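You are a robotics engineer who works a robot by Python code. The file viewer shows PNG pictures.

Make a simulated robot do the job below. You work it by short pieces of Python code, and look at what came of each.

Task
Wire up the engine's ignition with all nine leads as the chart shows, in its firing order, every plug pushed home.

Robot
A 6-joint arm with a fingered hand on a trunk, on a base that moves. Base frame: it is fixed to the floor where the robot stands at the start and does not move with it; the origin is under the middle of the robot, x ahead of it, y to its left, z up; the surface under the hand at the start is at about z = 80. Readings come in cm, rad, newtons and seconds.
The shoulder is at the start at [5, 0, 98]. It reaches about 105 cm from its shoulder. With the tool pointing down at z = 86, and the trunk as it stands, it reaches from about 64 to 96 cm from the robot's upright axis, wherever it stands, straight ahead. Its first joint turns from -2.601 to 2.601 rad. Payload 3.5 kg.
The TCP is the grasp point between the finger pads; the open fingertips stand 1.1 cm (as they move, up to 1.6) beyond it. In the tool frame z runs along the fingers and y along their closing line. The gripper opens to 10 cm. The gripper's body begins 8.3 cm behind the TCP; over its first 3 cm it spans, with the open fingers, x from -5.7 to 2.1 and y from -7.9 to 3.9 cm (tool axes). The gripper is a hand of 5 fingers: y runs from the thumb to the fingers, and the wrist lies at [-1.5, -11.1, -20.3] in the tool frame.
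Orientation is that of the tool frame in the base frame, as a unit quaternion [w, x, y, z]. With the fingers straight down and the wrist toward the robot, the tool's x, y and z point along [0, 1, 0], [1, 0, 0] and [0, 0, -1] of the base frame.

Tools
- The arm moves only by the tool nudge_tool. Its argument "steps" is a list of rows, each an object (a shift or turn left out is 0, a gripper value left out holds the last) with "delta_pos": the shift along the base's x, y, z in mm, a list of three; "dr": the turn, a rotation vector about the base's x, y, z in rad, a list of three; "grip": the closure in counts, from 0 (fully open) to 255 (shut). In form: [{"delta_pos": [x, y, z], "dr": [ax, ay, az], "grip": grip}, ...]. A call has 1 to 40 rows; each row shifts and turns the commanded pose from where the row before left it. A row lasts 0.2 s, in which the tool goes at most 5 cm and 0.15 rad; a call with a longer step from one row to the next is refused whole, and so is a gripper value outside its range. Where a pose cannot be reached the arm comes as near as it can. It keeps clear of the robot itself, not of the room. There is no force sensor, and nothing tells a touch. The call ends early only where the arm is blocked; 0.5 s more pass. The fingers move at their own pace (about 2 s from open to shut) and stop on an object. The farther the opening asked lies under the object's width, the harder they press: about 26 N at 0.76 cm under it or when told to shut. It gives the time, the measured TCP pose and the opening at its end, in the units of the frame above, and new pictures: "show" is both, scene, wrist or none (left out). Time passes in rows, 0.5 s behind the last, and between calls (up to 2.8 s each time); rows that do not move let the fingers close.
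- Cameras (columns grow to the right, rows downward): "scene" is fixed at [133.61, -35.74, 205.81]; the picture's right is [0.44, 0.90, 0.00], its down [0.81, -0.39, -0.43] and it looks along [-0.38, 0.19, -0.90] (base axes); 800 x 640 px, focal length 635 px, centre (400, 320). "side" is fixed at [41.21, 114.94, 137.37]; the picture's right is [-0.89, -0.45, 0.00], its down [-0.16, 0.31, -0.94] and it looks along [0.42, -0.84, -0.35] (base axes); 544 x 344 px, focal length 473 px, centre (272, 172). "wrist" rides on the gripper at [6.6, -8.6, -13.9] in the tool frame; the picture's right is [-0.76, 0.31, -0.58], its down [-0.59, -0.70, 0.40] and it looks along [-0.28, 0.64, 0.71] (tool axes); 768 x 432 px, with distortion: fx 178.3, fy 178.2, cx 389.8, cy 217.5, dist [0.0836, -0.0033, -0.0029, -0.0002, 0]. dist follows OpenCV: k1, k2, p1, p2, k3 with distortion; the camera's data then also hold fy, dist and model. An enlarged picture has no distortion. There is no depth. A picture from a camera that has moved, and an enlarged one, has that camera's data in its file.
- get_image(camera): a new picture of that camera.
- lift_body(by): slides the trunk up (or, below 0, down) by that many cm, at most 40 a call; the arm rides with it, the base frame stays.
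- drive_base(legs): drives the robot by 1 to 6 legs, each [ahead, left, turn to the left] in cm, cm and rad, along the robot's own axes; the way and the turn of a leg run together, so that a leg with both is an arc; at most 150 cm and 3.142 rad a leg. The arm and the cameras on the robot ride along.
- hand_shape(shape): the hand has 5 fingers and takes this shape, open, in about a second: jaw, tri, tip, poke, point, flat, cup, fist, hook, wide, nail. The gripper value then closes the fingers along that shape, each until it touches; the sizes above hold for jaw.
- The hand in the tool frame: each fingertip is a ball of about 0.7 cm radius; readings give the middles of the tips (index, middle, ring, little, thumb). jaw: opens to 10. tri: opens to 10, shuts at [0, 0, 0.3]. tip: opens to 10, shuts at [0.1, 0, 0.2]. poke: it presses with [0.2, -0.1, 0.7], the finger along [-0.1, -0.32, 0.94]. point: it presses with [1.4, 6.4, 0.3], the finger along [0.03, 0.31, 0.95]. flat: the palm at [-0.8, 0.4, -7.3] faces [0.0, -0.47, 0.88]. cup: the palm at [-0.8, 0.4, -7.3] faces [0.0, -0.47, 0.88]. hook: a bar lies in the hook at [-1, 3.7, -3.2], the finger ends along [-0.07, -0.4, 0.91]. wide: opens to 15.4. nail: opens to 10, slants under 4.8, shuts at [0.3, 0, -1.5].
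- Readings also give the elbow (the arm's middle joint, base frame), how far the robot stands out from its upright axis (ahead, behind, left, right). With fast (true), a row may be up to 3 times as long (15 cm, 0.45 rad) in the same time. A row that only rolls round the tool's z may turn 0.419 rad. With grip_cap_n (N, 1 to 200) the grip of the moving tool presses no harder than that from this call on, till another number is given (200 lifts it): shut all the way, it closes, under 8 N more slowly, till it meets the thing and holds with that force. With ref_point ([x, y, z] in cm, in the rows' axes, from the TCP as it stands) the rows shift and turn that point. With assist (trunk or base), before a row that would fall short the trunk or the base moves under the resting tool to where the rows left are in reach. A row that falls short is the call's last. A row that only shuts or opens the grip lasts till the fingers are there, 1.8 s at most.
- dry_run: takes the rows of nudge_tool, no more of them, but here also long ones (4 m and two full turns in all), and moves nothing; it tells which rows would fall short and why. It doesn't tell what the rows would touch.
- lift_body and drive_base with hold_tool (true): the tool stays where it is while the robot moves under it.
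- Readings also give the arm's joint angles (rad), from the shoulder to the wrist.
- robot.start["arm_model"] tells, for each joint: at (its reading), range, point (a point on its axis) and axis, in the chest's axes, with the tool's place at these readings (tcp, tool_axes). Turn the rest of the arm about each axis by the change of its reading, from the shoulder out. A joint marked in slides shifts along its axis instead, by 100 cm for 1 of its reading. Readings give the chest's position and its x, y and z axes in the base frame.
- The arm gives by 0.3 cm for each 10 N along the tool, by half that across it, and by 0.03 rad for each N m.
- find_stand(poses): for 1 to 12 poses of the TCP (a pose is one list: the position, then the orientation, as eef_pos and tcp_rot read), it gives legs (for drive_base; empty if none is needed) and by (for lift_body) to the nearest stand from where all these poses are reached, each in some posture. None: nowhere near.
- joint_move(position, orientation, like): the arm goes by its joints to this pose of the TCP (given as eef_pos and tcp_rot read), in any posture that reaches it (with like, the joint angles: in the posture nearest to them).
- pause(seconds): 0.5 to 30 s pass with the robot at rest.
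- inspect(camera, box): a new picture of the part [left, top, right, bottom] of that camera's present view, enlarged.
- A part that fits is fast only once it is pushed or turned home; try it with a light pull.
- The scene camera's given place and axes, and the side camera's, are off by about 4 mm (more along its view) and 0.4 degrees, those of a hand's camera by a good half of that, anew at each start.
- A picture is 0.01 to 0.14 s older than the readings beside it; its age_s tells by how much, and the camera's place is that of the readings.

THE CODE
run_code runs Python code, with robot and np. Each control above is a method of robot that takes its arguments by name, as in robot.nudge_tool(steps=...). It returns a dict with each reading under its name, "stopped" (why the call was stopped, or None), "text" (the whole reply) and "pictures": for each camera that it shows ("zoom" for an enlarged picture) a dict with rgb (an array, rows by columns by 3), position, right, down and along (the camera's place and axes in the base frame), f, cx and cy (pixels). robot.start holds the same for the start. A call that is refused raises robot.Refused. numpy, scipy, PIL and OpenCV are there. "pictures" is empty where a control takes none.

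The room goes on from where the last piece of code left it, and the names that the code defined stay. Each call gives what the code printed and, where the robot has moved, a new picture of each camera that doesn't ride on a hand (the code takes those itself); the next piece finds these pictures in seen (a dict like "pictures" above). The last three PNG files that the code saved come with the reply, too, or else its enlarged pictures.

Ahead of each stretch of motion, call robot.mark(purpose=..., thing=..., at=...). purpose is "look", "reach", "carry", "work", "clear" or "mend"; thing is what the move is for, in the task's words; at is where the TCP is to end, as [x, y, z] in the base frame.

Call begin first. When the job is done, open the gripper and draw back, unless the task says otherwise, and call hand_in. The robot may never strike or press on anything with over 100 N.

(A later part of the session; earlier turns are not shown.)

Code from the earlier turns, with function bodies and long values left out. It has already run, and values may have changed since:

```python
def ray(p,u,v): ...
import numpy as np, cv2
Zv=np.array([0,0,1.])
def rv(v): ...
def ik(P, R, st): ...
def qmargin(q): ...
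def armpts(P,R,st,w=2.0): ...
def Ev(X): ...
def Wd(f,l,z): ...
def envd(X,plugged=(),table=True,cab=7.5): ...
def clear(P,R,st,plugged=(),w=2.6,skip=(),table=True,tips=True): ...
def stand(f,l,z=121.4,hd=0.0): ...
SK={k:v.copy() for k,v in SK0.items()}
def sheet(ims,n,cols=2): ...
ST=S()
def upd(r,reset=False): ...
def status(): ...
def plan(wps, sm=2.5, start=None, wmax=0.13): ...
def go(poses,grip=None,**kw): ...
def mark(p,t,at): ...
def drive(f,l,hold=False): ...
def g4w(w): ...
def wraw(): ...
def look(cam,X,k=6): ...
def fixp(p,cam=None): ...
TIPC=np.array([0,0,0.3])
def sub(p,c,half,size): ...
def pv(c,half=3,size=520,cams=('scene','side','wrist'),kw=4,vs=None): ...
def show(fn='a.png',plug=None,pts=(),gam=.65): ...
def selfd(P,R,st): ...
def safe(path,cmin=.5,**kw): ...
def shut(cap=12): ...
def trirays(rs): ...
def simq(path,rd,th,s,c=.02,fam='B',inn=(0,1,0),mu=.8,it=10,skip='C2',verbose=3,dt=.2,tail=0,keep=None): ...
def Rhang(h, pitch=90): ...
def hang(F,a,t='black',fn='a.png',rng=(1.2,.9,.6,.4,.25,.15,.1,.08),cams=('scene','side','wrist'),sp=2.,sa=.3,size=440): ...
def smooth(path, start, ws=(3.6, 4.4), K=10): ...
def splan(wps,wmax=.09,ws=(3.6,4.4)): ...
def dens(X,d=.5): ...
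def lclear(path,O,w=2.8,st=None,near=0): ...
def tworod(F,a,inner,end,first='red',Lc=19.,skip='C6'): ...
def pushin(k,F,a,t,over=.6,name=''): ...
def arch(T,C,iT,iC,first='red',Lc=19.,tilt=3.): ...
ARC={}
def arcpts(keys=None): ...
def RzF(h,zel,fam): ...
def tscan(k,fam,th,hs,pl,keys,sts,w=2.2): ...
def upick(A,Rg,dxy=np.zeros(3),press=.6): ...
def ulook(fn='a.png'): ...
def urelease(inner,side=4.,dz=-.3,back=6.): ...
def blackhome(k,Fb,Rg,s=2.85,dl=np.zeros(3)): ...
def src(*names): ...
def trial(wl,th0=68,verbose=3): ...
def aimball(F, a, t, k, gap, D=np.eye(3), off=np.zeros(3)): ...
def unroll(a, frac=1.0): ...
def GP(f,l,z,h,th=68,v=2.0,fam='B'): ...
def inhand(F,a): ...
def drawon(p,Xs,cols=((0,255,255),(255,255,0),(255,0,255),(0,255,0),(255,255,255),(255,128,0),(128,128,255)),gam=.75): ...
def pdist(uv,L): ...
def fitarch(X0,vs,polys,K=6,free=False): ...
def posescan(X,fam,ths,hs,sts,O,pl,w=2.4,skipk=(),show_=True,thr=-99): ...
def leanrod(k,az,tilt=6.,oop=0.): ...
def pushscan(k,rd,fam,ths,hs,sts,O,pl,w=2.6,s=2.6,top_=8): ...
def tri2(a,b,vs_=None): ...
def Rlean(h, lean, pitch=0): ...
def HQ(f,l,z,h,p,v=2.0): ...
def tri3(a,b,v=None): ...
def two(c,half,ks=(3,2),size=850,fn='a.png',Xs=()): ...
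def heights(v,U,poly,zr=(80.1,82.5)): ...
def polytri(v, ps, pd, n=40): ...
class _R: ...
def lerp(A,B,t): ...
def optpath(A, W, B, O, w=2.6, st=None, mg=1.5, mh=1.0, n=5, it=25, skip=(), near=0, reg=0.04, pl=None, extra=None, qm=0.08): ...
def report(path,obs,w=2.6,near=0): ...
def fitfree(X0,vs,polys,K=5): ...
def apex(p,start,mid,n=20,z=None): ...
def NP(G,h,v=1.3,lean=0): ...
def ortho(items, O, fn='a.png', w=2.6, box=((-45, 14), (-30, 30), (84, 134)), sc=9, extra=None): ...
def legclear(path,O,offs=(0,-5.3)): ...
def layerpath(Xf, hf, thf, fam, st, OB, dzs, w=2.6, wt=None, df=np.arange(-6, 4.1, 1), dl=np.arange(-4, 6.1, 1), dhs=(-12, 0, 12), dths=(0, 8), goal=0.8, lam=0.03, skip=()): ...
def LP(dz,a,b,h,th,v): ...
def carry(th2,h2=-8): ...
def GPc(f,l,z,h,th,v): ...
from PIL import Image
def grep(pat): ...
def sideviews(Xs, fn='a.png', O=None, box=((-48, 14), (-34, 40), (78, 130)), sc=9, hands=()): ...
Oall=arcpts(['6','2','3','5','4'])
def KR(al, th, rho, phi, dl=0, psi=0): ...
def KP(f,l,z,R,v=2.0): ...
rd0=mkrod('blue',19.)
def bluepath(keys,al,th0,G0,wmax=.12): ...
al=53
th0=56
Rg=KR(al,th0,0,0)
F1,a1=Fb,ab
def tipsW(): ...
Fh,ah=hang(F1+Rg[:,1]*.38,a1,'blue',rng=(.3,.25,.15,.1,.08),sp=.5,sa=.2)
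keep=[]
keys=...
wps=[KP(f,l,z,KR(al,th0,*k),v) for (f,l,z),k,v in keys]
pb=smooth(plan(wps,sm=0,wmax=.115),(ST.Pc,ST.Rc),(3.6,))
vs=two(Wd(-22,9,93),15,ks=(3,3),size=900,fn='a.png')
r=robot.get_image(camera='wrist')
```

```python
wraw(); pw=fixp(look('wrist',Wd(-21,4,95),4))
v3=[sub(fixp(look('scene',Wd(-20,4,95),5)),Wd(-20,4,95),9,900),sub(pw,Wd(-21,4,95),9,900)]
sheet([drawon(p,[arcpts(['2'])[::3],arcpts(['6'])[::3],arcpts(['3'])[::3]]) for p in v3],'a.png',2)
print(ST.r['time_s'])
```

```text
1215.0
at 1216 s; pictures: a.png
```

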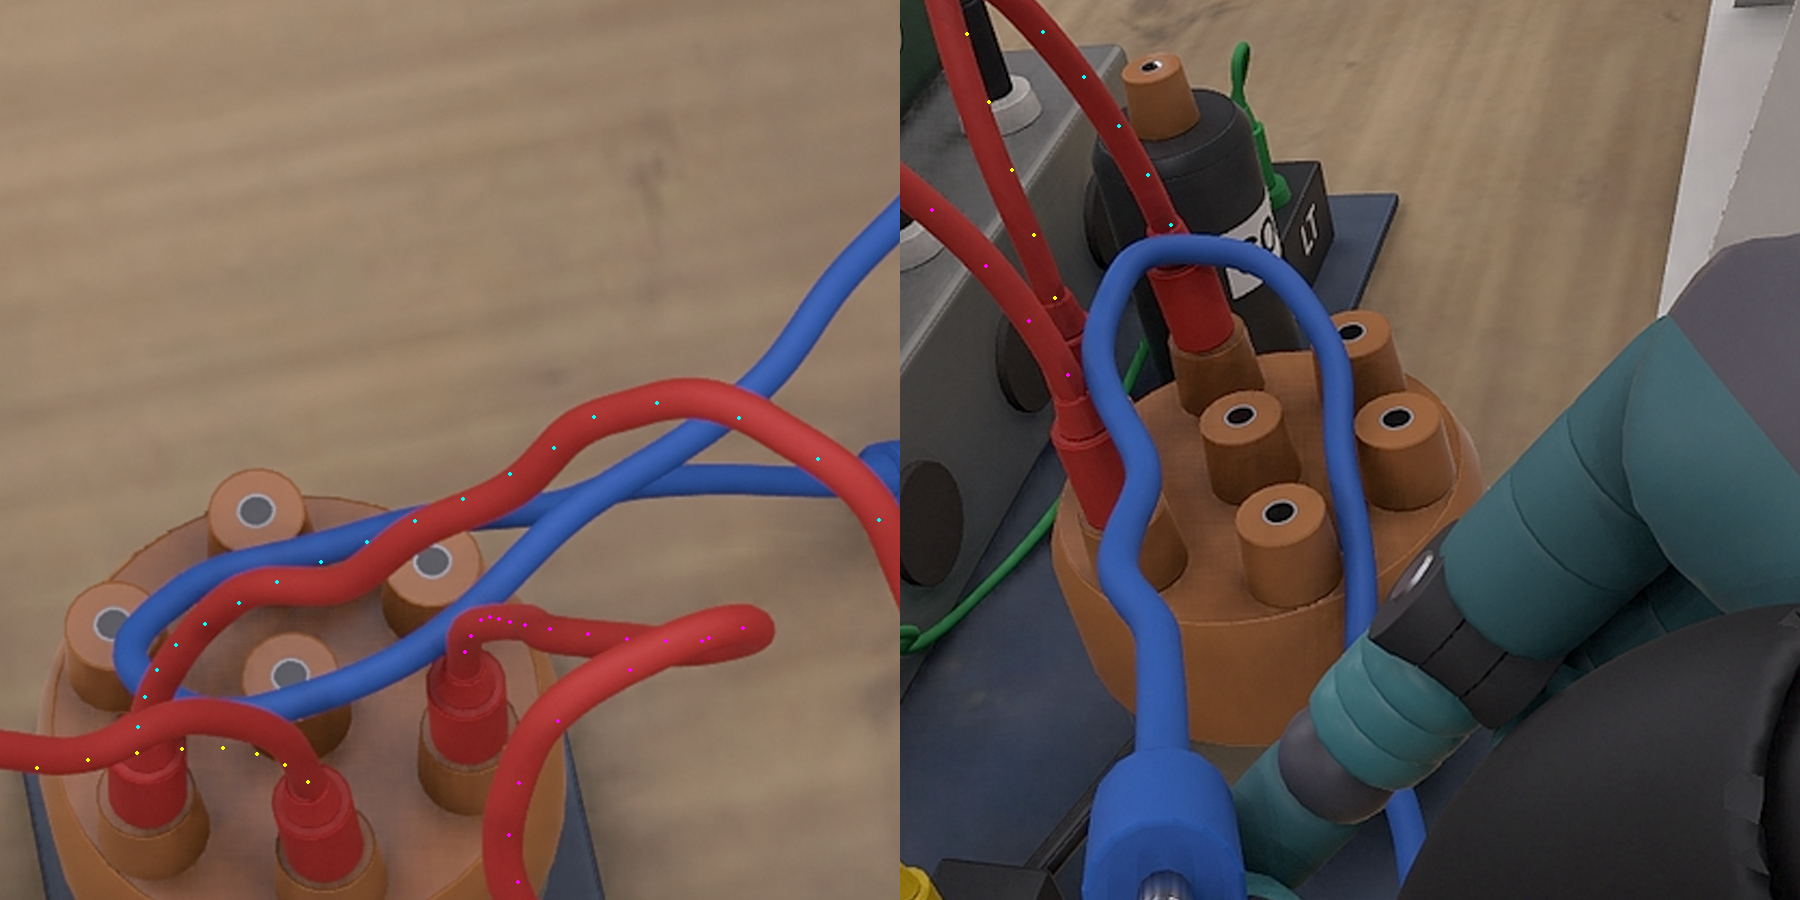

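```python
def opentri(v,ps,pd,n=40):
    # as polytri, but the second trace may begin earlier and end later than the first
    def rs(L,m):
        L=np.array(L,float); s=np.r_[0,np.cumsum(np.linalg.norm(np.diff(L,axis=0),axis=1))]; t=np.linspace(0,s[-1],m); return np.stack([np.interp(t,s,L[:,j]) for j in (0,1)],1)
    A=rs(ps,120); B=rs(pd,200)-[v[0]['rgb'].shape[1],0]
    dA=np.array([ray(v[0],*p)[1] for p in A]); dB=np.array([ray(v[1],*p)[1] for p in B]); oA,oB=v[0]['position'],v[1]['position']
    N=np.cross(dA[:,None],dB[None]); C=(np.abs(N@(oB-oA))/np.linalg.norm(N,axis=2))**2; D=C.copy(); Bk=np.zeros(C.shape,int)
    for i in range(1,120):
        for j in range(200):
            js=np.arange(max(0,j-5),j+1); c=D[i-1,js]+.004*(j-js-1.5)**2; Bk[i,j]=js[c.argmin()]; D[i,j]=C[i,j]+c.min()
    j=D[-1].argmin(); X=[]; E=[]
    for i in range(119,-1,-1): X.append(trirays([(oA,dA[i]),(oB,dB[j])])[0]); E.append(C[i,j]**.5); j=Bk[i,j]
    from scipy.ndimage import uniform_filter1d; X=uniform_filter1d(np.array(X[::-1]),7,axis=0,mode='nearest'); print('miss',np.round([np.median(E),max(E)],2)); return dens(X,1.)
ps=[(840,275),(800,330),(760,385),(700,435),(640,468),(575,505),(520,560),(480,600),(420,645),(360,680),(290,703),(230,712),(180,703),(140,680),(130,650),(150,612),(190,583),(240,563),(320,548),(400,522),(480,515)]
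pd=[(1162,750),(1162,690),(1155,630),(1128,590),(1120,560),(1135,510),(1143,470),(1128,425),(1105,385),(1100,330),(1112,283),(1140,255),(1185,247),(1240,255),(1280,280),(1315,325),(1336,375),(1338,440),(1350,520),(1360,600),(1362,650),(1385,740),(1410,840)]
BL=opentri(v3,ps,pd); print(Ev(BL).round(1))
print('free plug tip',Ev(tri3((628,514),(1284,885),vs)).round(1),'boot',Ev(tri3((570,520),(1305,780),vs)).round(1),'B1 tip',Ev(tri3((768,174),(1247,250),vs)).round(1))
print(Ev(np.array(tipsW())).round(1))
```

```text
miss [0.02 0.19]
[[-20.2  11.9  98.4]
 [-19.6  11.2  98.1]
 [-19.1  10.5  97.6]
 [-18.7   9.7  97.2]
 [-18.4   8.8  96.9]
 [-18.1   7.8  96.6]
 [-17.8   6.9  96.5]
 [-17.5   6.   96.4]
 [-17.    5.1  96.2]
 [-16.4   4.3  96.1]
 [-15.8   3.5  96.2]
 [-15.4   2.6  96.2]
 [-15.    1.7  96.2]
 [-14.8   0.7  96.2]
 [-14.7  -0.3  96.2]
 [-14.8  -1.3  96.1]
 [-15.3  -2.1  95.8]
 [-16.   -2.7  95.4]
 [-16.8  -2.9  94.9]
 [-17.7  -2.6  94.5]
 [-18.3  -1.9  94.3]
 [-18.8  -1.2  93.9]
 [-19.2  -0.4  93.3]
 [-19.5   0.4  92.9]
 [-19.7   1.3  92.5]
 [-20.    2.2  92.1]
 [-20.2   3.1  91.7]
 [-20.5   3.9  91.1]]
free plug tip [[-24.6  16.1  80.3]] boot [[-23.6  13.5  82.9]] B1 tip [[-24.4  19.9 102.7]]
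[[-24.   16.5 100.1]
 [-24.   18.9 100.1]]
at 1216 s; pictures: none, as the robot has not moved
```

```python
R1=RzF(5,52,'B')
path=plan([KP(-24,18,93,R1,1.0),KP(-24.5,18.5,88,R1,.9)],sm=2)
p2=plan([KP(-30,20.5,90.5,R1,1.2),KP(-31,19,97,R1,1.5)],start=path[-1],sm=2)
L2=dens(np.array([Wd(-20.5,3.9,91.1),Wd(-23.6,13.5,82.9),Wd(-24.6,16.1,80.3)]))
print(lclear(path+p2,L2,3.),lclear(path+p2,dens(ARC['y']),3.))
if safe(path+p2,.5,w=3.5,table=True):
    mark('mend','blue lead, set the slipped plug down',p2[-1][0]); go(path+[path[-1]]*2+p2,grip={len(path)-1:g4w(3.5)}); upd(robot.pause(seconds=1.5))
    vs=two(Wd(-22,9,91),15,ks=(3,3),size=900,fn='a.png')
```

```text
(4.8, 'idx', 14, [-23.4, 12.8, 83.5]) (9.6, 'thb', 14, [-16.9, 24.2, 81.4])
rows 27 clear (7.37, 'table', 'thb', 14) qmargin (np.float64(-0.137), 26, array([ 0.38,  1.38,  0.  , -0.03, -0.74, -0.74,  1.94])) jump 0.04 qend [ 0.38  1.38  0.   -0.03 -0.74 -0.74  1.94]
   self 6.72
at 1216 s; pictures: none, as the robot has not moved
```

```python
R2=RzF(5,58,'B')
p2=plan([KP(-29,20.5,90.5,R2,1.2),KP(-28.5,19,97,R2,1.5)],start=path[-1],sm=2)
if safe(path+p2,.5,w=3.5,table=True):
    mark('mend','blue lead, set the slipped plug down',p2[-1][0]); go(path+[path[-1]]*2+p2,grip={len(path)-1:g4w(3.5)}); upd(robot.pause(seconds=1.5))
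    vs=two(Wd(-22,9,91),15,ks=(3,3),size=900,fn='a.png')
```

```text
rows 27 clear (7.37, 'table', 'thb', 14) qmargin (np.float64(0.053), 26, array([ 0.36,  1.42,  0.  ,  0.01, -0.69, -0.86,  1.83])) jump 0.04 qend [ 0.36  1.42  0.    0.01 -0.69 -0.86  1.83]
   self 6.72
t 1222.0 P [75.1  -0.15 97.36] E [-29.008  19.031  97.36 ] err [-0.329  0.126  0.106] rerr [-0.006 -0.002 -0.005] w 3.08 stopped None
   q [ 0.358  1.417  0.     0.009 -0.696 -0.86   1.838] stand [-94.482  35.464 121.08 ] -0.032 idx [0.02 2.43 0.37] thb [-0.07 -2.52  0.25]
at 1224 s; pictures: scene, side, a.png
```

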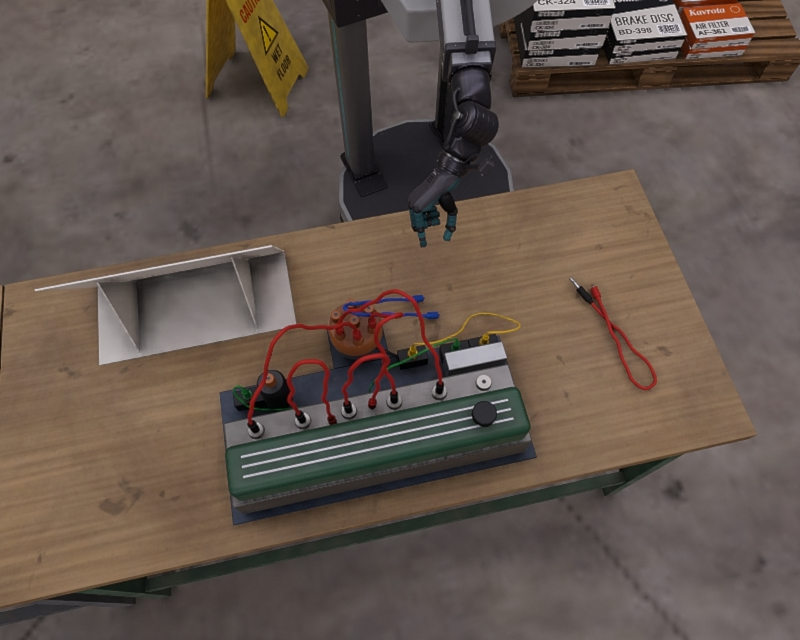

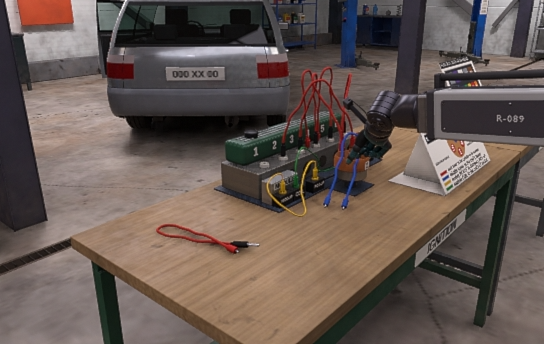

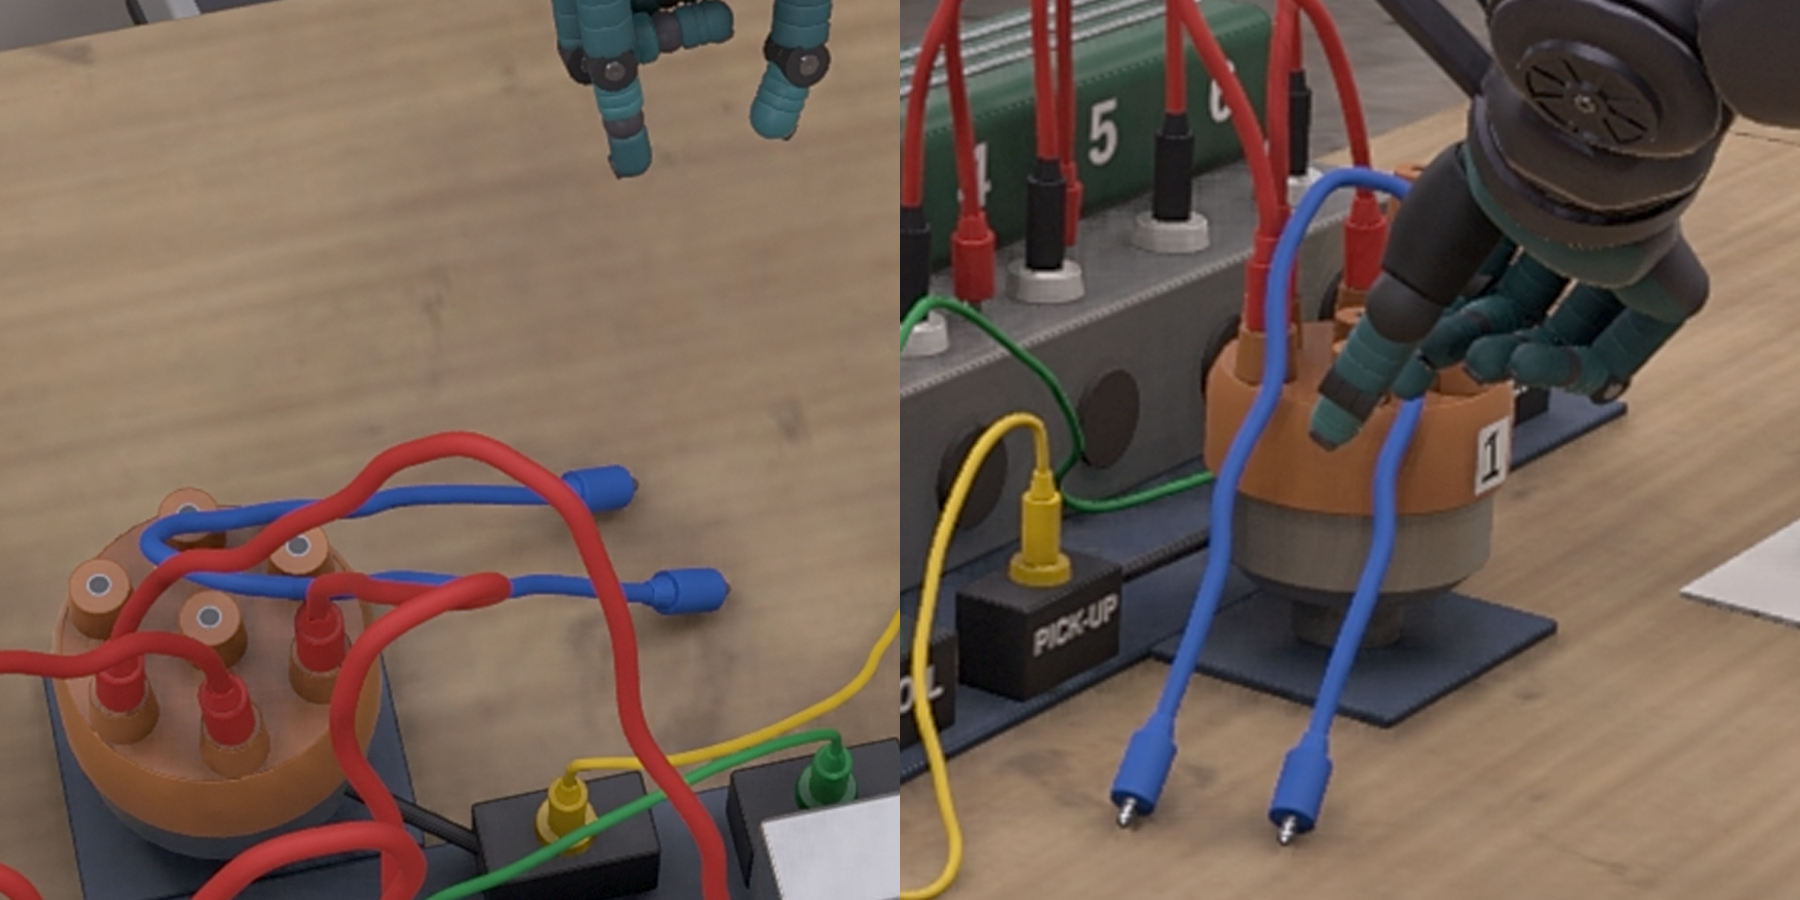

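```python
print('pins',Ev(tri3((729,589),(1125,822),vs)).round(1),Ev(tri3((637,484),(1285,840),vs)).round(1))
wraw(); c=Wd(-19,3,95); pw=fixp(look('wrist',c,4))
v3=[sub(fixp(look('scene',c,6)),c,7,900),sub(pw,c,7,900)]
sheet([drawon(p,[]) for p in v3],'a.png',2)
```

```text
pins [[-20.   18.6  80.1]] [[-24.8  16.4  80.1]]
at 1224 s; pictures: a.png
```

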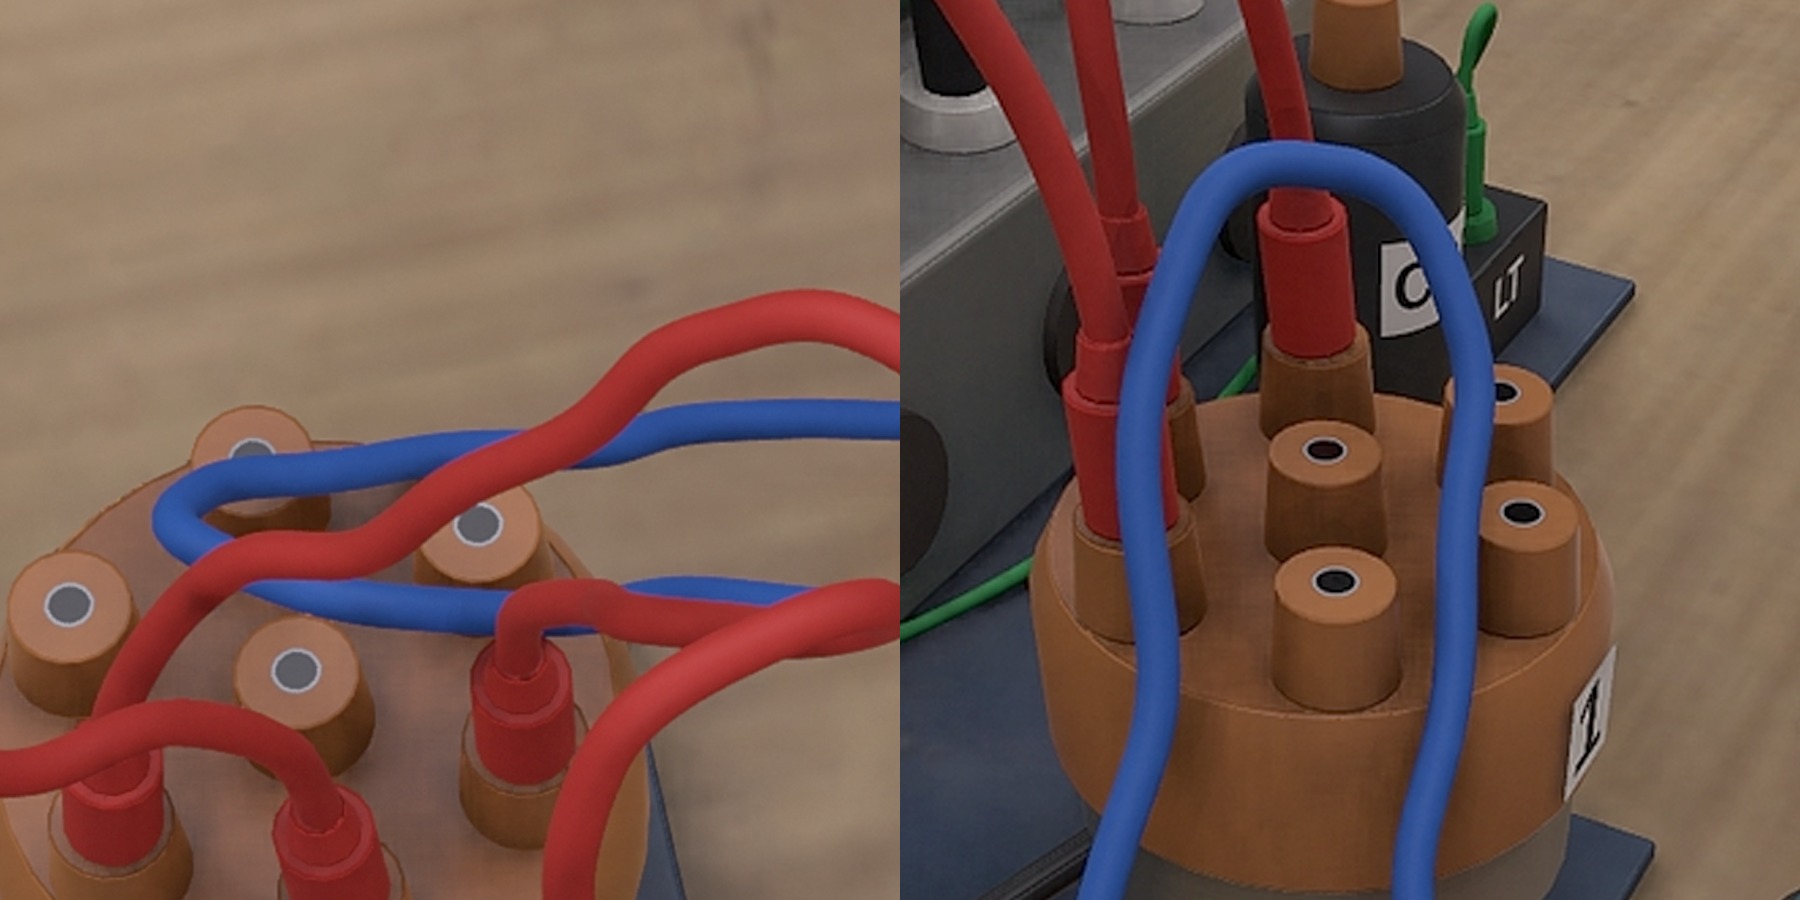

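```python
ps=[(800,602),(700,597),(620,608),(520,613),(420,607),(330,597),(260,578),(205,552),(178,525),(183,497),(230,478),(320,470),(420,457),(520,450),(620,443),(700,425),(800,420)]
pd=[(1102,890),(1130,810),(1152,740),(1157,660),(1146,560),(1138,460),(1145,380),(1165,300),(1195,230),(1235,180),(1290,163),(1350,172),(1405,205),(1448,275),(1472,360),(1470,440),(1460,540),(1455,640),(1447,740),(1420,820),(1412,890)]
BL=opentri(v3,ps,pd); print(Ev(BL).round(1))
```

```text
miss [0.02 2.24]
[[-17.5   8.   90.4]
 [-17.4   7.2  91. ]
 [-17.3   6.5  91.6]
 [-17.    5.9  92.4]
 [-16.6   5.3  93.1]
 [-16.3   4.8  93.9]
 [-16.    4.3  94.7]
 [-15.8   3.6  95.4]
 [-15.7   2.9  96.1]
 [-15.6   2.1  96.7]
 [-15.7   1.2  97.2]
 [-15.9   0.3  97.4]
 [-16.5  -0.5  97.4]
 [-17.2  -1.1  97. ]
 [-18.   -1.2  96.5]
 [-18.7  -1.1  95.7]
 [-19.2  -0.7  95. ]
 [-19.6  -0.2  94.2]
 [-19.9   0.5  93.5]
 [-20.2   1.2  92.9]
 [-20.4   1.9  92.2]
 [-20.7   2.5  91.6]
 [-21.    3.2  90.9]
 [-21.2   4.   90.3]
 [-21.3   4.9  89.8]
 [-21.5   5.7  89.3]
 [-21.6   6.6  89.5]
 [-21.6   7.5  90.1]]
at 1224 s; pictures: none, as the robot has not moved
```

```python
stC=stand(-90,15,121.05,hd=-.032)
def Rroll(h,e,ro): R=RzF(h,e,'B'); R2=R@rv(Zv*np.radians(ro)); return R2 if R2[2,1]<0 or ro==0 else R@rv(Zv*np.radians(-ro))
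RING=np.array([0,.3,-1.6]); Cc=Wd(-18.8,-1.0,95.6)
blue=dens(np.vstack([Wd(-20,18.6,80.1),Wd(-18.3,12,86.5),BL[:24],Wd(-23,10,85.5),Wd(-24.8,16.4,80.1)]))
for h,e,ro in ((10,35,20),(20,35,25),(20,30,40),(25,40,30),(10,40,40),(30,30,30)):
    R=Rroll(h,e,ro); P=Cc-R@RING; q=ik(P,R,stC)[0]
    print(h,e,ro,q[3:].round(2),'open',clear(P,R,stC,ST.plugged,w=2.6),lclear([(P,R)],blue,2.6,stC),lclear([(P,R)],Oall,2.6,stC)[:2],'shut',lclear([(P,R)],blue,.0,stC)[:2])
print('hang')
for X,h,p in (((-23,15,106),25,50),((-23,15,119),25,50),((-22,-6,119),25,50),((-9.6,-15.6,116.5),25,50),((-1,-12,114),25,50),((-1,-12,114),25,65)):
    R=Rhang(h,p); P=Wd(*X)-R@RING; q=ik(P,R,stC)[0]; print(X,h,p,q[3:].round(2),round(qmargin(q),2),round(selfd(P,R,stC),1))
print('CT')
for h in (10,25,40,55):
  for e in (45,67):
    R=RzF(h,e,'B'); P=SK['CT']+Zv*1.5-R@TIPC; q=ik(P,R,stC)[0]; X,r,n=armpts(P,R,stC,2.6); D=envd(X,ST.plugged,True,cab=3.4); c=min((round(float((d-r).min()),1),k,str(n[(d-r).argmin()])) for k,d in D.items() if k!='sCT')
    print(h,e,q[3:].round(2),c,lclear([(P,R)],Oall,2.6,stC))
R=RzF(0,65,'B'); print('TC',ik(SK['TC']+Zv*1.5,R,stC)[0][3:].round(2))
print(Ev(ARC['6'])[::2].round(1).tolist())
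```

```text
10 35 20 [ 0.05 -0.68 -0.6   2.31] open (0.76, 'pT2', 'idx') (0.4, 'mid', 0, [-19.2, -0.7, 94.9]) (1.9, 'idx') shut (-0.2, 'idx')
20 35 25 [ 0.05 -0.36 -0.55  1.96] open (0.77, 'pT2', 'idx') (0.5, 'mid', 0, [-19.2, -0.7, 94.9]) (2.0, 'idx') shut (-0.2, 'idx')
20 30 40 [ 0.05 -0.18 -0.63  2.05] open (0.77, 'sT4', 'mid') (0.4, 'mid', 0, [-19.2, -0.7, 94.9]) (1.8, 'thb') shut (-0.2, 'idx')
25 40 30 [ 0.06 -0.24 -0.68  1.8 ] open (0.95, 'pT2', 'idx') (0.6, 'mid', 0, [-19.0, -0.9, 95.3]) (2.2, 'thb') shut (-0.2, 'idx')
10 40 40 [ 0.08 -0.41 -0.9   2.31] open (0.52, 'sT4', 'idx') (0.5, 'mid', 0, [-19.2, -0.7, 94.9]) (1.7, 'thb') shut (-0.1, 'idx')
30 30 30 [ 0.04  0.08 -0.49  1.52] open (0.75, 'sT4', 'mid') (0.5, 'mid', 0, [-19.2, -0.7, 94.9]) (2.0, 'idx') shut (-0.2, 'idx')
hang
(-23, 15, 106) 25 50 [ 0.07  0.11 -1.47  2.66] 0.34 6.2
(-23, 15, 119) 25 50 [ 0.1   0.11 -1.69  2.68] 0.31 5.9
(-22, -6, 119) 25 50 [ 0.16  0.17 -1.71  2.34] 0.29 6.4
(-9.6, -15.6, 116.5) 25 50 [ 0.3   0.18 -1.63  2.28] 0.17 6.6
(-1, -12, 114) 25 50 [ 0.36  0.16 -1.58  2.35] -0.13 6.5
(-1, -12, 114) 25 65 [ 0.32  0.37 -1.39  2.28] 0.06 6.8
CT
10 45 [ 0.18 -0.46 -0.45  1.58] (-0.8, 'chart', 'boom') (5.2, 'cam', 0, [-8.9, -7.9, 108.4])
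10 67 [ 0.22 -0.5  -0.85  1.39] (2.6, 'coil', 'thb') (-0.7, 'cam', 0, [-8.5, -8.9, 110.0])
25 45 [ 0.19  0.22 -0.41  0.76] (-2.7, 'chart', 'wrs') (6.7, 'idx', 0, [-0.2, -21.7, 95.4])
25 67 [ 0.22 -0.24 -0.73  0.98] (2.6, 'coil', 'thb') (1.6, 'cam', 0, [-8.6, -8.7, 109.6])
40 45 [ 0.21  0.71 -0.56  0.15] (-2.8, 'chart', 'wrs') (6.4, 'idx', 0, [-0.2, -21.7, 95.4])
40 67 [ 0.22  0.08 -0.7   0.5 ] (2.3, 'chart', 'boom') (3.9, 'cam', 0, [-8.5, -8.9, 110.0])
55 45 [ 0.24  0.91 -0.79 -0.18] (-2.2, 'chart', 'wrs') (5.7, 'idx', 0, [-0.7, -20.8, 98.2])
55 67 [ 0.24  0.37 -0.78  0.05] (2.3, 'chart', 'boom') (4.3, 'plm', 0, [-2.2, -18.6, 102.4])
TC [ 0.11 -0.72 -1.05  1.89]
[[-13.2, 0.0, 92.5], [-12.8, -0.7, 98.0], [-11.6, -2.7, 101.8], [-10.2, -5.3, 105.1], [-8.9, -7.9, 108.4], [-8.1, -10.0, 112.3], [-7.1, -11.8, 113.5], [-5.9, -13.7, 112.8], [-4.9, -14.8, 109.8], [-3.6, -16.5, 105.9], [-2.1, -18.7, 102.3], [-0.8, -20.7, 98.6], [-0.1, -21.9, 94.4], [0.1, -22.1, 86.9]]
at 1224 s; pictures: none, as the robot has not moved
```

```python
RING=np.array([0,.1,-1.6]); Rr=Rroll(25,40,30); Pr=Cc-Rr@RING
d=np.array([stC[0]-ST.st[0],stC[1]-ST.st[1],0])
for t in np.linspace(0,1,6):
    st=(ST.st[0]+d[0]*t,ST.st[1]+d[1]*t,ST.st[2],ST.st[3]); print(clear(ST.Pc+d*t,ST.Rc,st,ST.plugged,w=3.2),lclear([(ST.Pc+d*t,ST.Rc)],np.vstack([blue,Oall]),3.2,st))
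mark('reach','bend of the blue lead',Pr)
drive(-89,15.5)
pa=plan([(Pr-Rr[:,2]*4.2,Rr,1.3),(Pr,Rr,.9)],sm=2)
print(safe(pa,.4,w=2.6,table=True),lclear(pa,blue,2.6),lclear(pa,Oall,2.6))
```

```text
(15.35, 'sT5', 'idx') (13.3, 'idx', 0, [-22.8, 9.4, 86.0])
(11.78, 'sT5', 'idx') (10.9, 'idx', 0, [-22.0, 6.7, 88.1])
(8.71, 'sT5', 'idx') (8.6, 'idx', 0, [-21.3, 4.5, 89.9])
(6.48, 'sT1', 'idx') (6.4, 'idx', 0, [-20.5, 1.9, 92.2])
(4.72, 'sT1', 'idx') (4.7, 'idx', 0, [-19.6, -0.1, 94.2])
(4.43, 'sT1', 'thb') (4.4, 'thb', 0, [-19.6, -0.1, 94.2])
t 1225.2 P [ 75.78 -20.56  97.31] E [-23.57   -0.653  97.31 ] err [0. 0. 0.] rerr [0. 0. 0.] w 3.09 stopped None
   q [ 0.356  1.417  0.     0.009 -0.698 -0.86   1.84 ] stand [-89.197  16.031 120.99 ] -0.035 idx [0.02 2.43 0.37] thb [-0.07 -2.52  0.25]
rows 11 clear (0.84, 'sT4', 'idx', 10) qmargin (np.float64(0.046), 0, array([ 0.37,  1.42,  0.  ,  0.01, -0.67, -0.85,  1.83])) jump 0.14 qend [ 0.46  1.38  0.    0.05 -0.21 -0.67  1.77]
   self 6.81
True (0.5, 'mid', 10, [-19.0, -0.9, 95.3]) (2.2, 'idx', 10, [-14.9, -3.1, 95.8])
at 1225 s; pictures: scene, side
```

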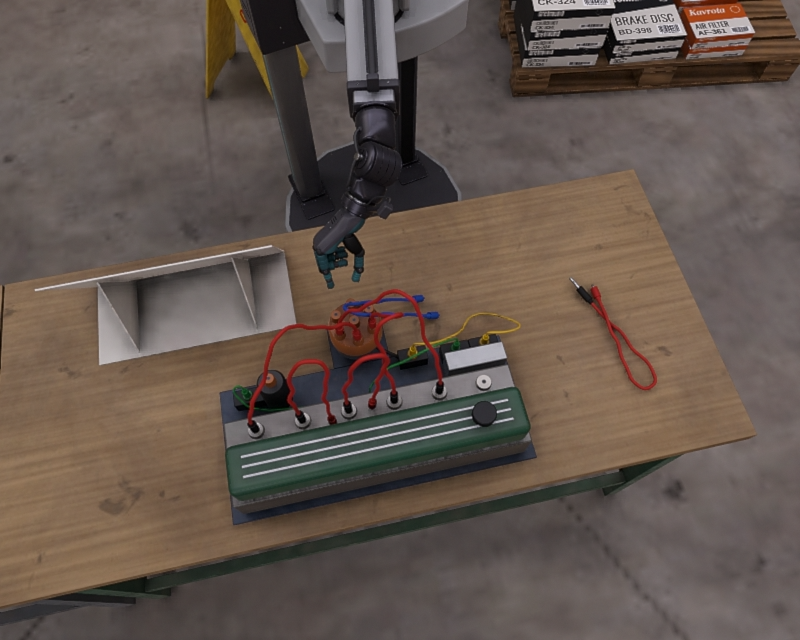

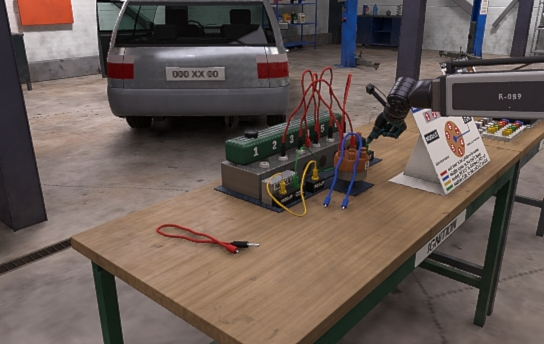

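```python
vv=pv(Wd(-18.3,0.5,95),5,size=620,kw=4); sheet([drawon(p,[BL[2:24],[Cc]],cols=((255,255,0),(255,0,255))) for p in vv],'a.png',3)
```

```text
at 1225 s; pictures: a.png
```

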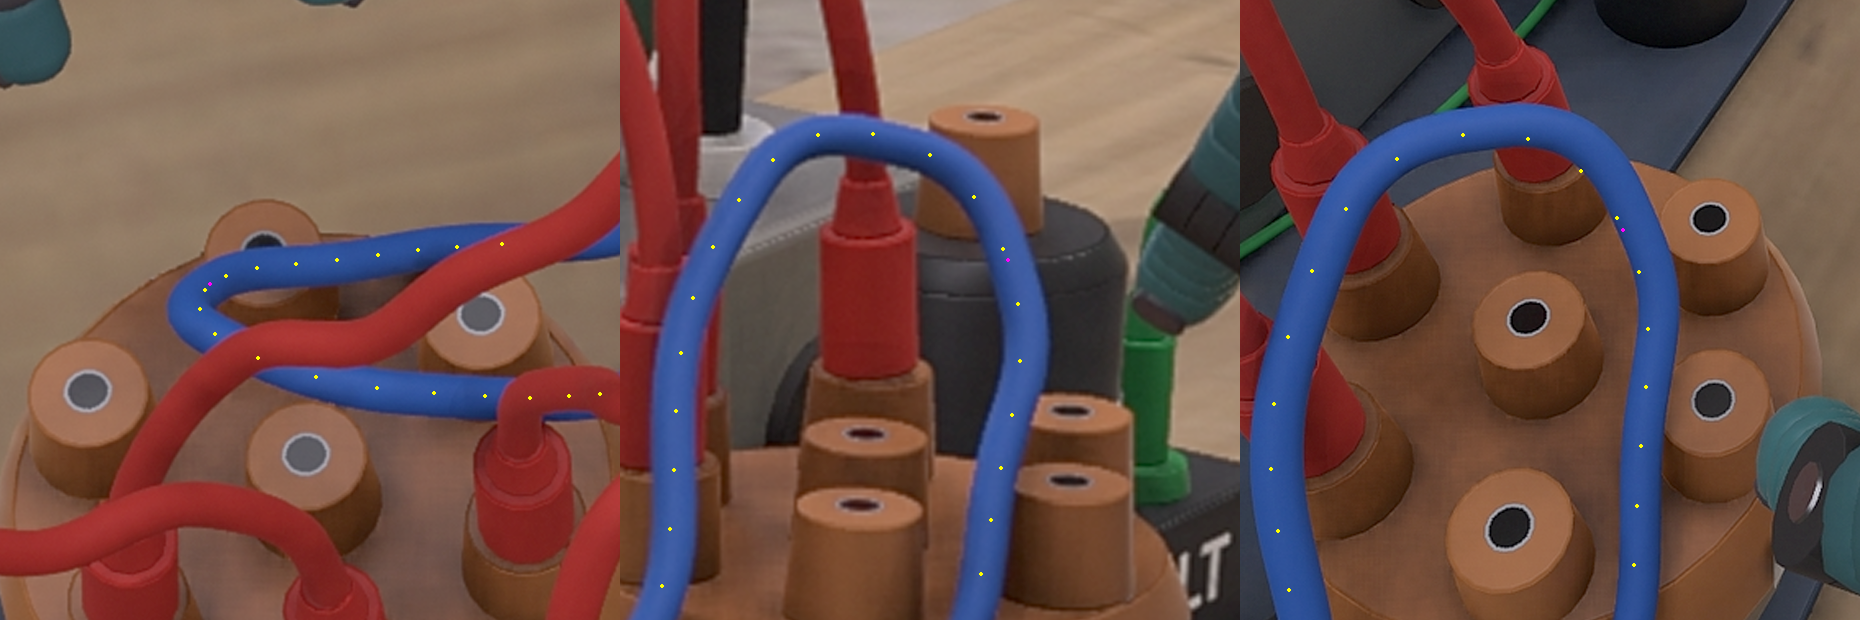

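```python
Pr=Cc+Wd(-.15,-.15,0)-Wd(0,0,0)-Rr@RING
pa=plan([(Pr-Rr[:,2]*4.2,Rr,1.3),(Pr,Rr,.9)],sm=2)
if safe(pa,.4,w=2.6,table=True):
    go(pa,grip=g4w(2.6)); shut(6)
    vv=pv(Wd(-18.3,0.5,95),5,size=620,kw=4); sheet([drawon(p,[BL[2:24]],cols=((255,255,0),)) for p in vv],'a.png',3)
```

```text
rows 11 clear (0.72, 'sT4', 'idx', 10) qmargin (np.float64(0.046), 0, array([ 0.37,  1.42,  0.  ,  0.01, -0.67, -0.85,  1.83])) jump 0.14 qend [ 0.46  1.38  0.    0.05 -0.21 -0.67  1.76]
   self 6.81
t 1228.5 P [ 81.37 -21.8   94.49] E [-17.845  -0.55   94.49 ] err [-0.   -0.01 -0.12] rerr [-0.001  0.001 -0.005] w 2.8 stopped None
   q [ 0.463  1.377  0.     0.052 -0.216 -0.667  1.768] stand [-89.146  16.033 121.06 ] -0.035 idx [-0.05  1.99  0.44] thb [-0.01 -2.11  0.33]
t 1231.8 P [ 81.35 -21.81  94.46] E [-17.862  -0.564  94.46 ] err [-0.02 -0.02 -0.15] rerr [-0.001  0.001 -0.005] w 0.11 stopped None
   q [ 0.464  1.377  0.     0.052 -0.216 -0.667  1.768] stand [-89.146  16.033 121.06 ] -0.035 idx [0.15 0.64 0.18] thb [ 0.15 -0.77  0.42]
at 1232 s; pictures: scene, side, a.png
```

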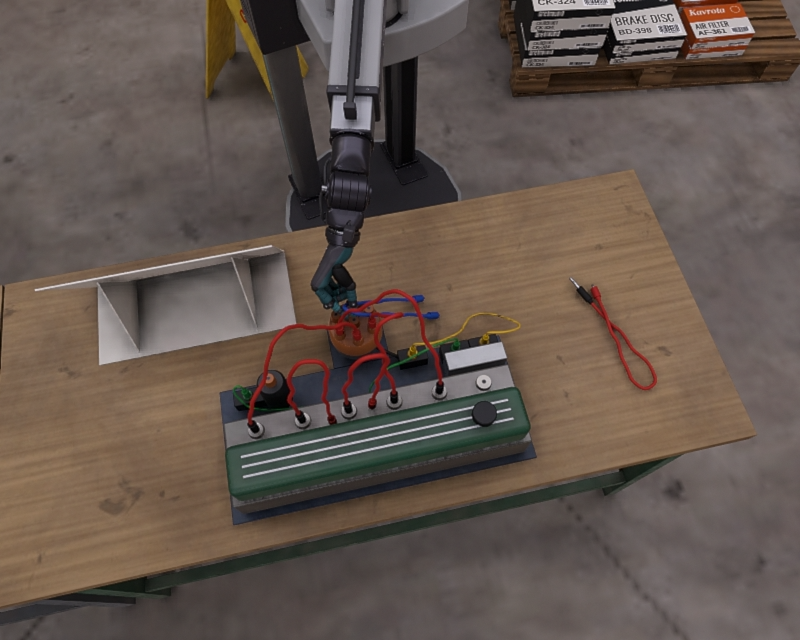

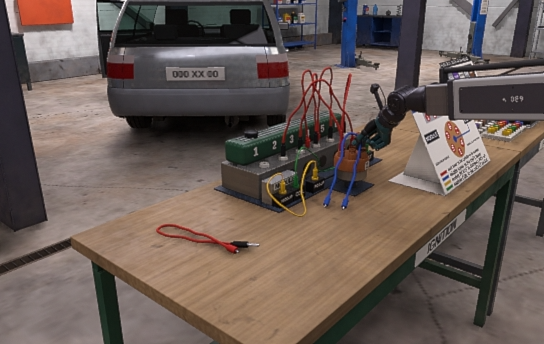

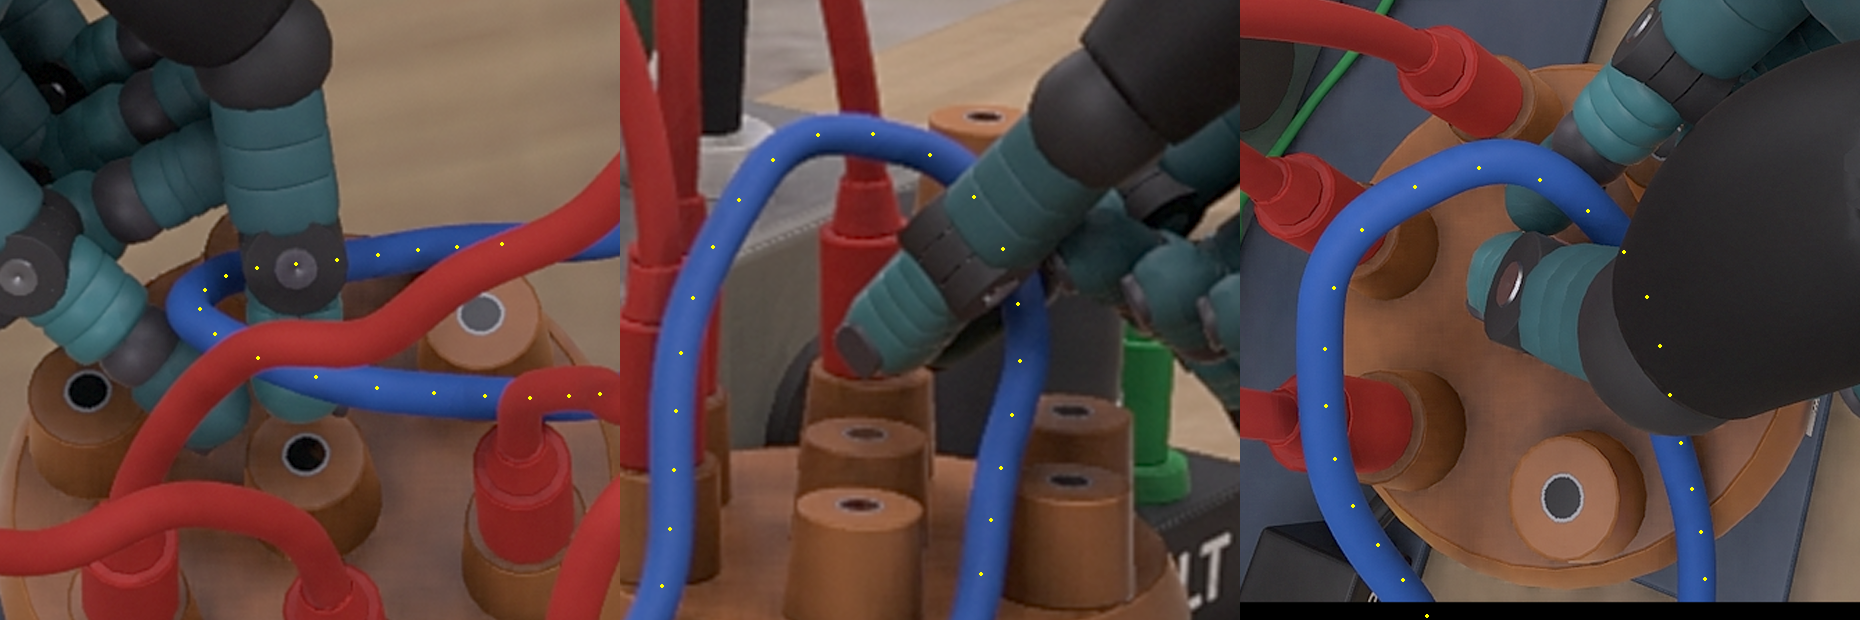

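```python
def HR(f,l,z,R,v=1.6): return (Wd(f,l,z)-R@RING,R,v)
Rh=Rhang(25,50)
pl_=splan([HR(-19.6,.8,99.5,Rroll(25,40,55),1.2),HR(-21.5,7,104.5,Rroll(25,40,85),1.6),HR(-23,11,110,Rh,1.6),HR(-23,8,119,Rh,1.6)],wmax=.11)
print(lclear(pl_,Oall,.1))
if safe(pl_,.4,w=.1,table=True):
    mark('carry','blue lead to the coil tower',SK['CT']+Zv*24.5); go(pl_); upd(robot.pause(seconds=2))
    vs=two(Wd(-23,8,107),17,ks=(2,2),size=900,fn='a.png')
```

```text
(2.5, 'idx', 0, [-14.9, -3.1, 95.8])
rows 28 clear (1.04, 'sTC', 'idx', 0) qmargin (np.float64(0.257), 0, array([ 0.46,  1.38,  0.  ,  0.05, -0.21, -0.67,  1.76])) jump 0.09 qend [ 0.4   1.89  0.    0.1   0.13 -1.71  2.54]
   self 6.14
t 1237.6 P [ 79.64 -12.05 118.09] E [-21.809   8.525 118.09 ] err [ 0.017 -0.025  0.042] rerr [-0.003 -0.007 -0.   ] w 0.12 stopped None
   q [ 0.396  1.894  0.     0.101  0.134 -1.703  2.538] stand [-89.141  16.055 121.06 ] -0.035 idx [0.26 0.52 0.12] thb [ 0.04 -0.4   0.3 ]
at 1241 s; pictures: scene, side, a.png
```

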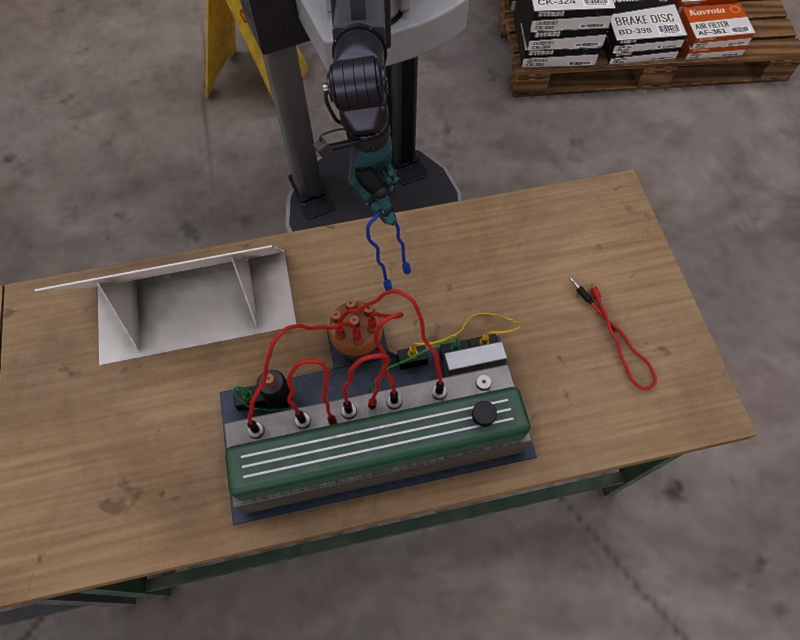

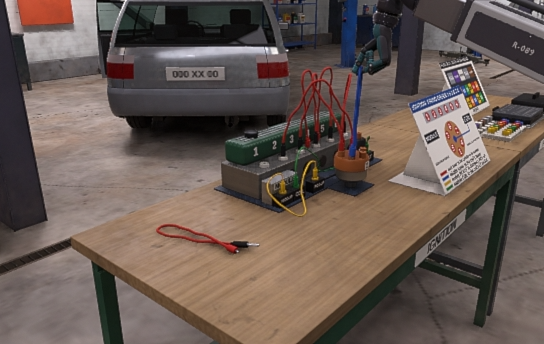

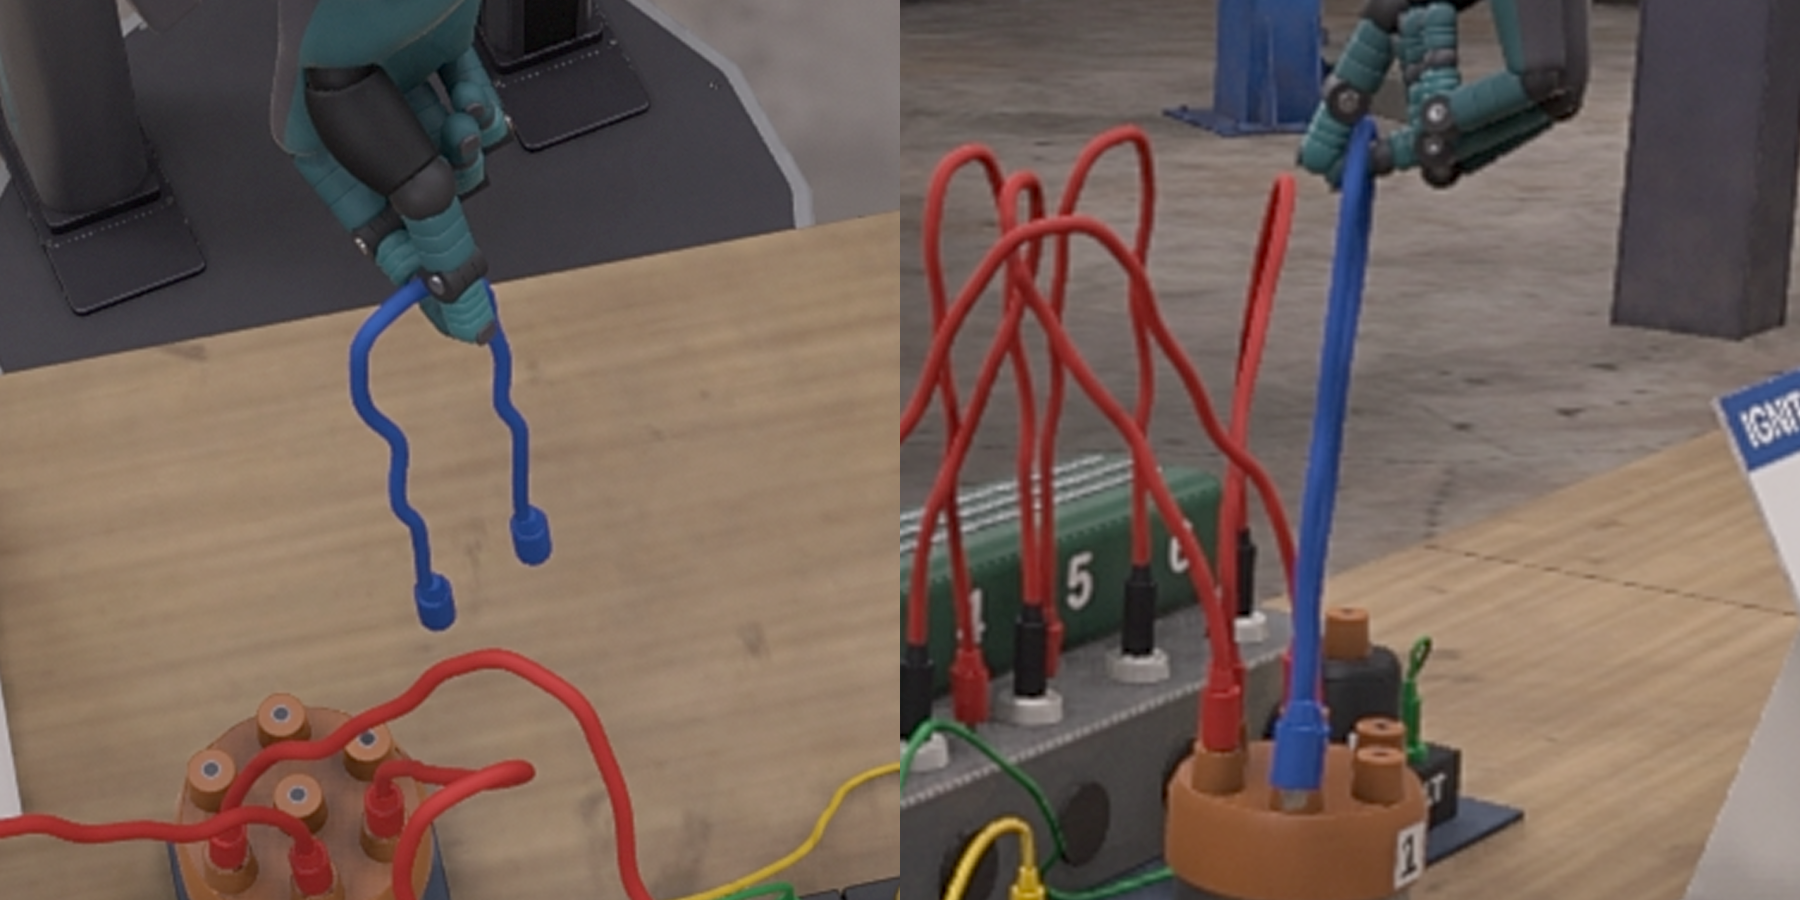

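```python
vv=pv(Wd(-22.5,8,96),5.5,size=620,kw=5); show('a.png')
v6=two(Wd(-6.5,-12,105),13,ks=(3,3),size=900,fn='b.png',Xs=[dens(ARC['6'][1:-2],1.5)])
```

```text
at 1246 s; pictures: a.png, b.png
```

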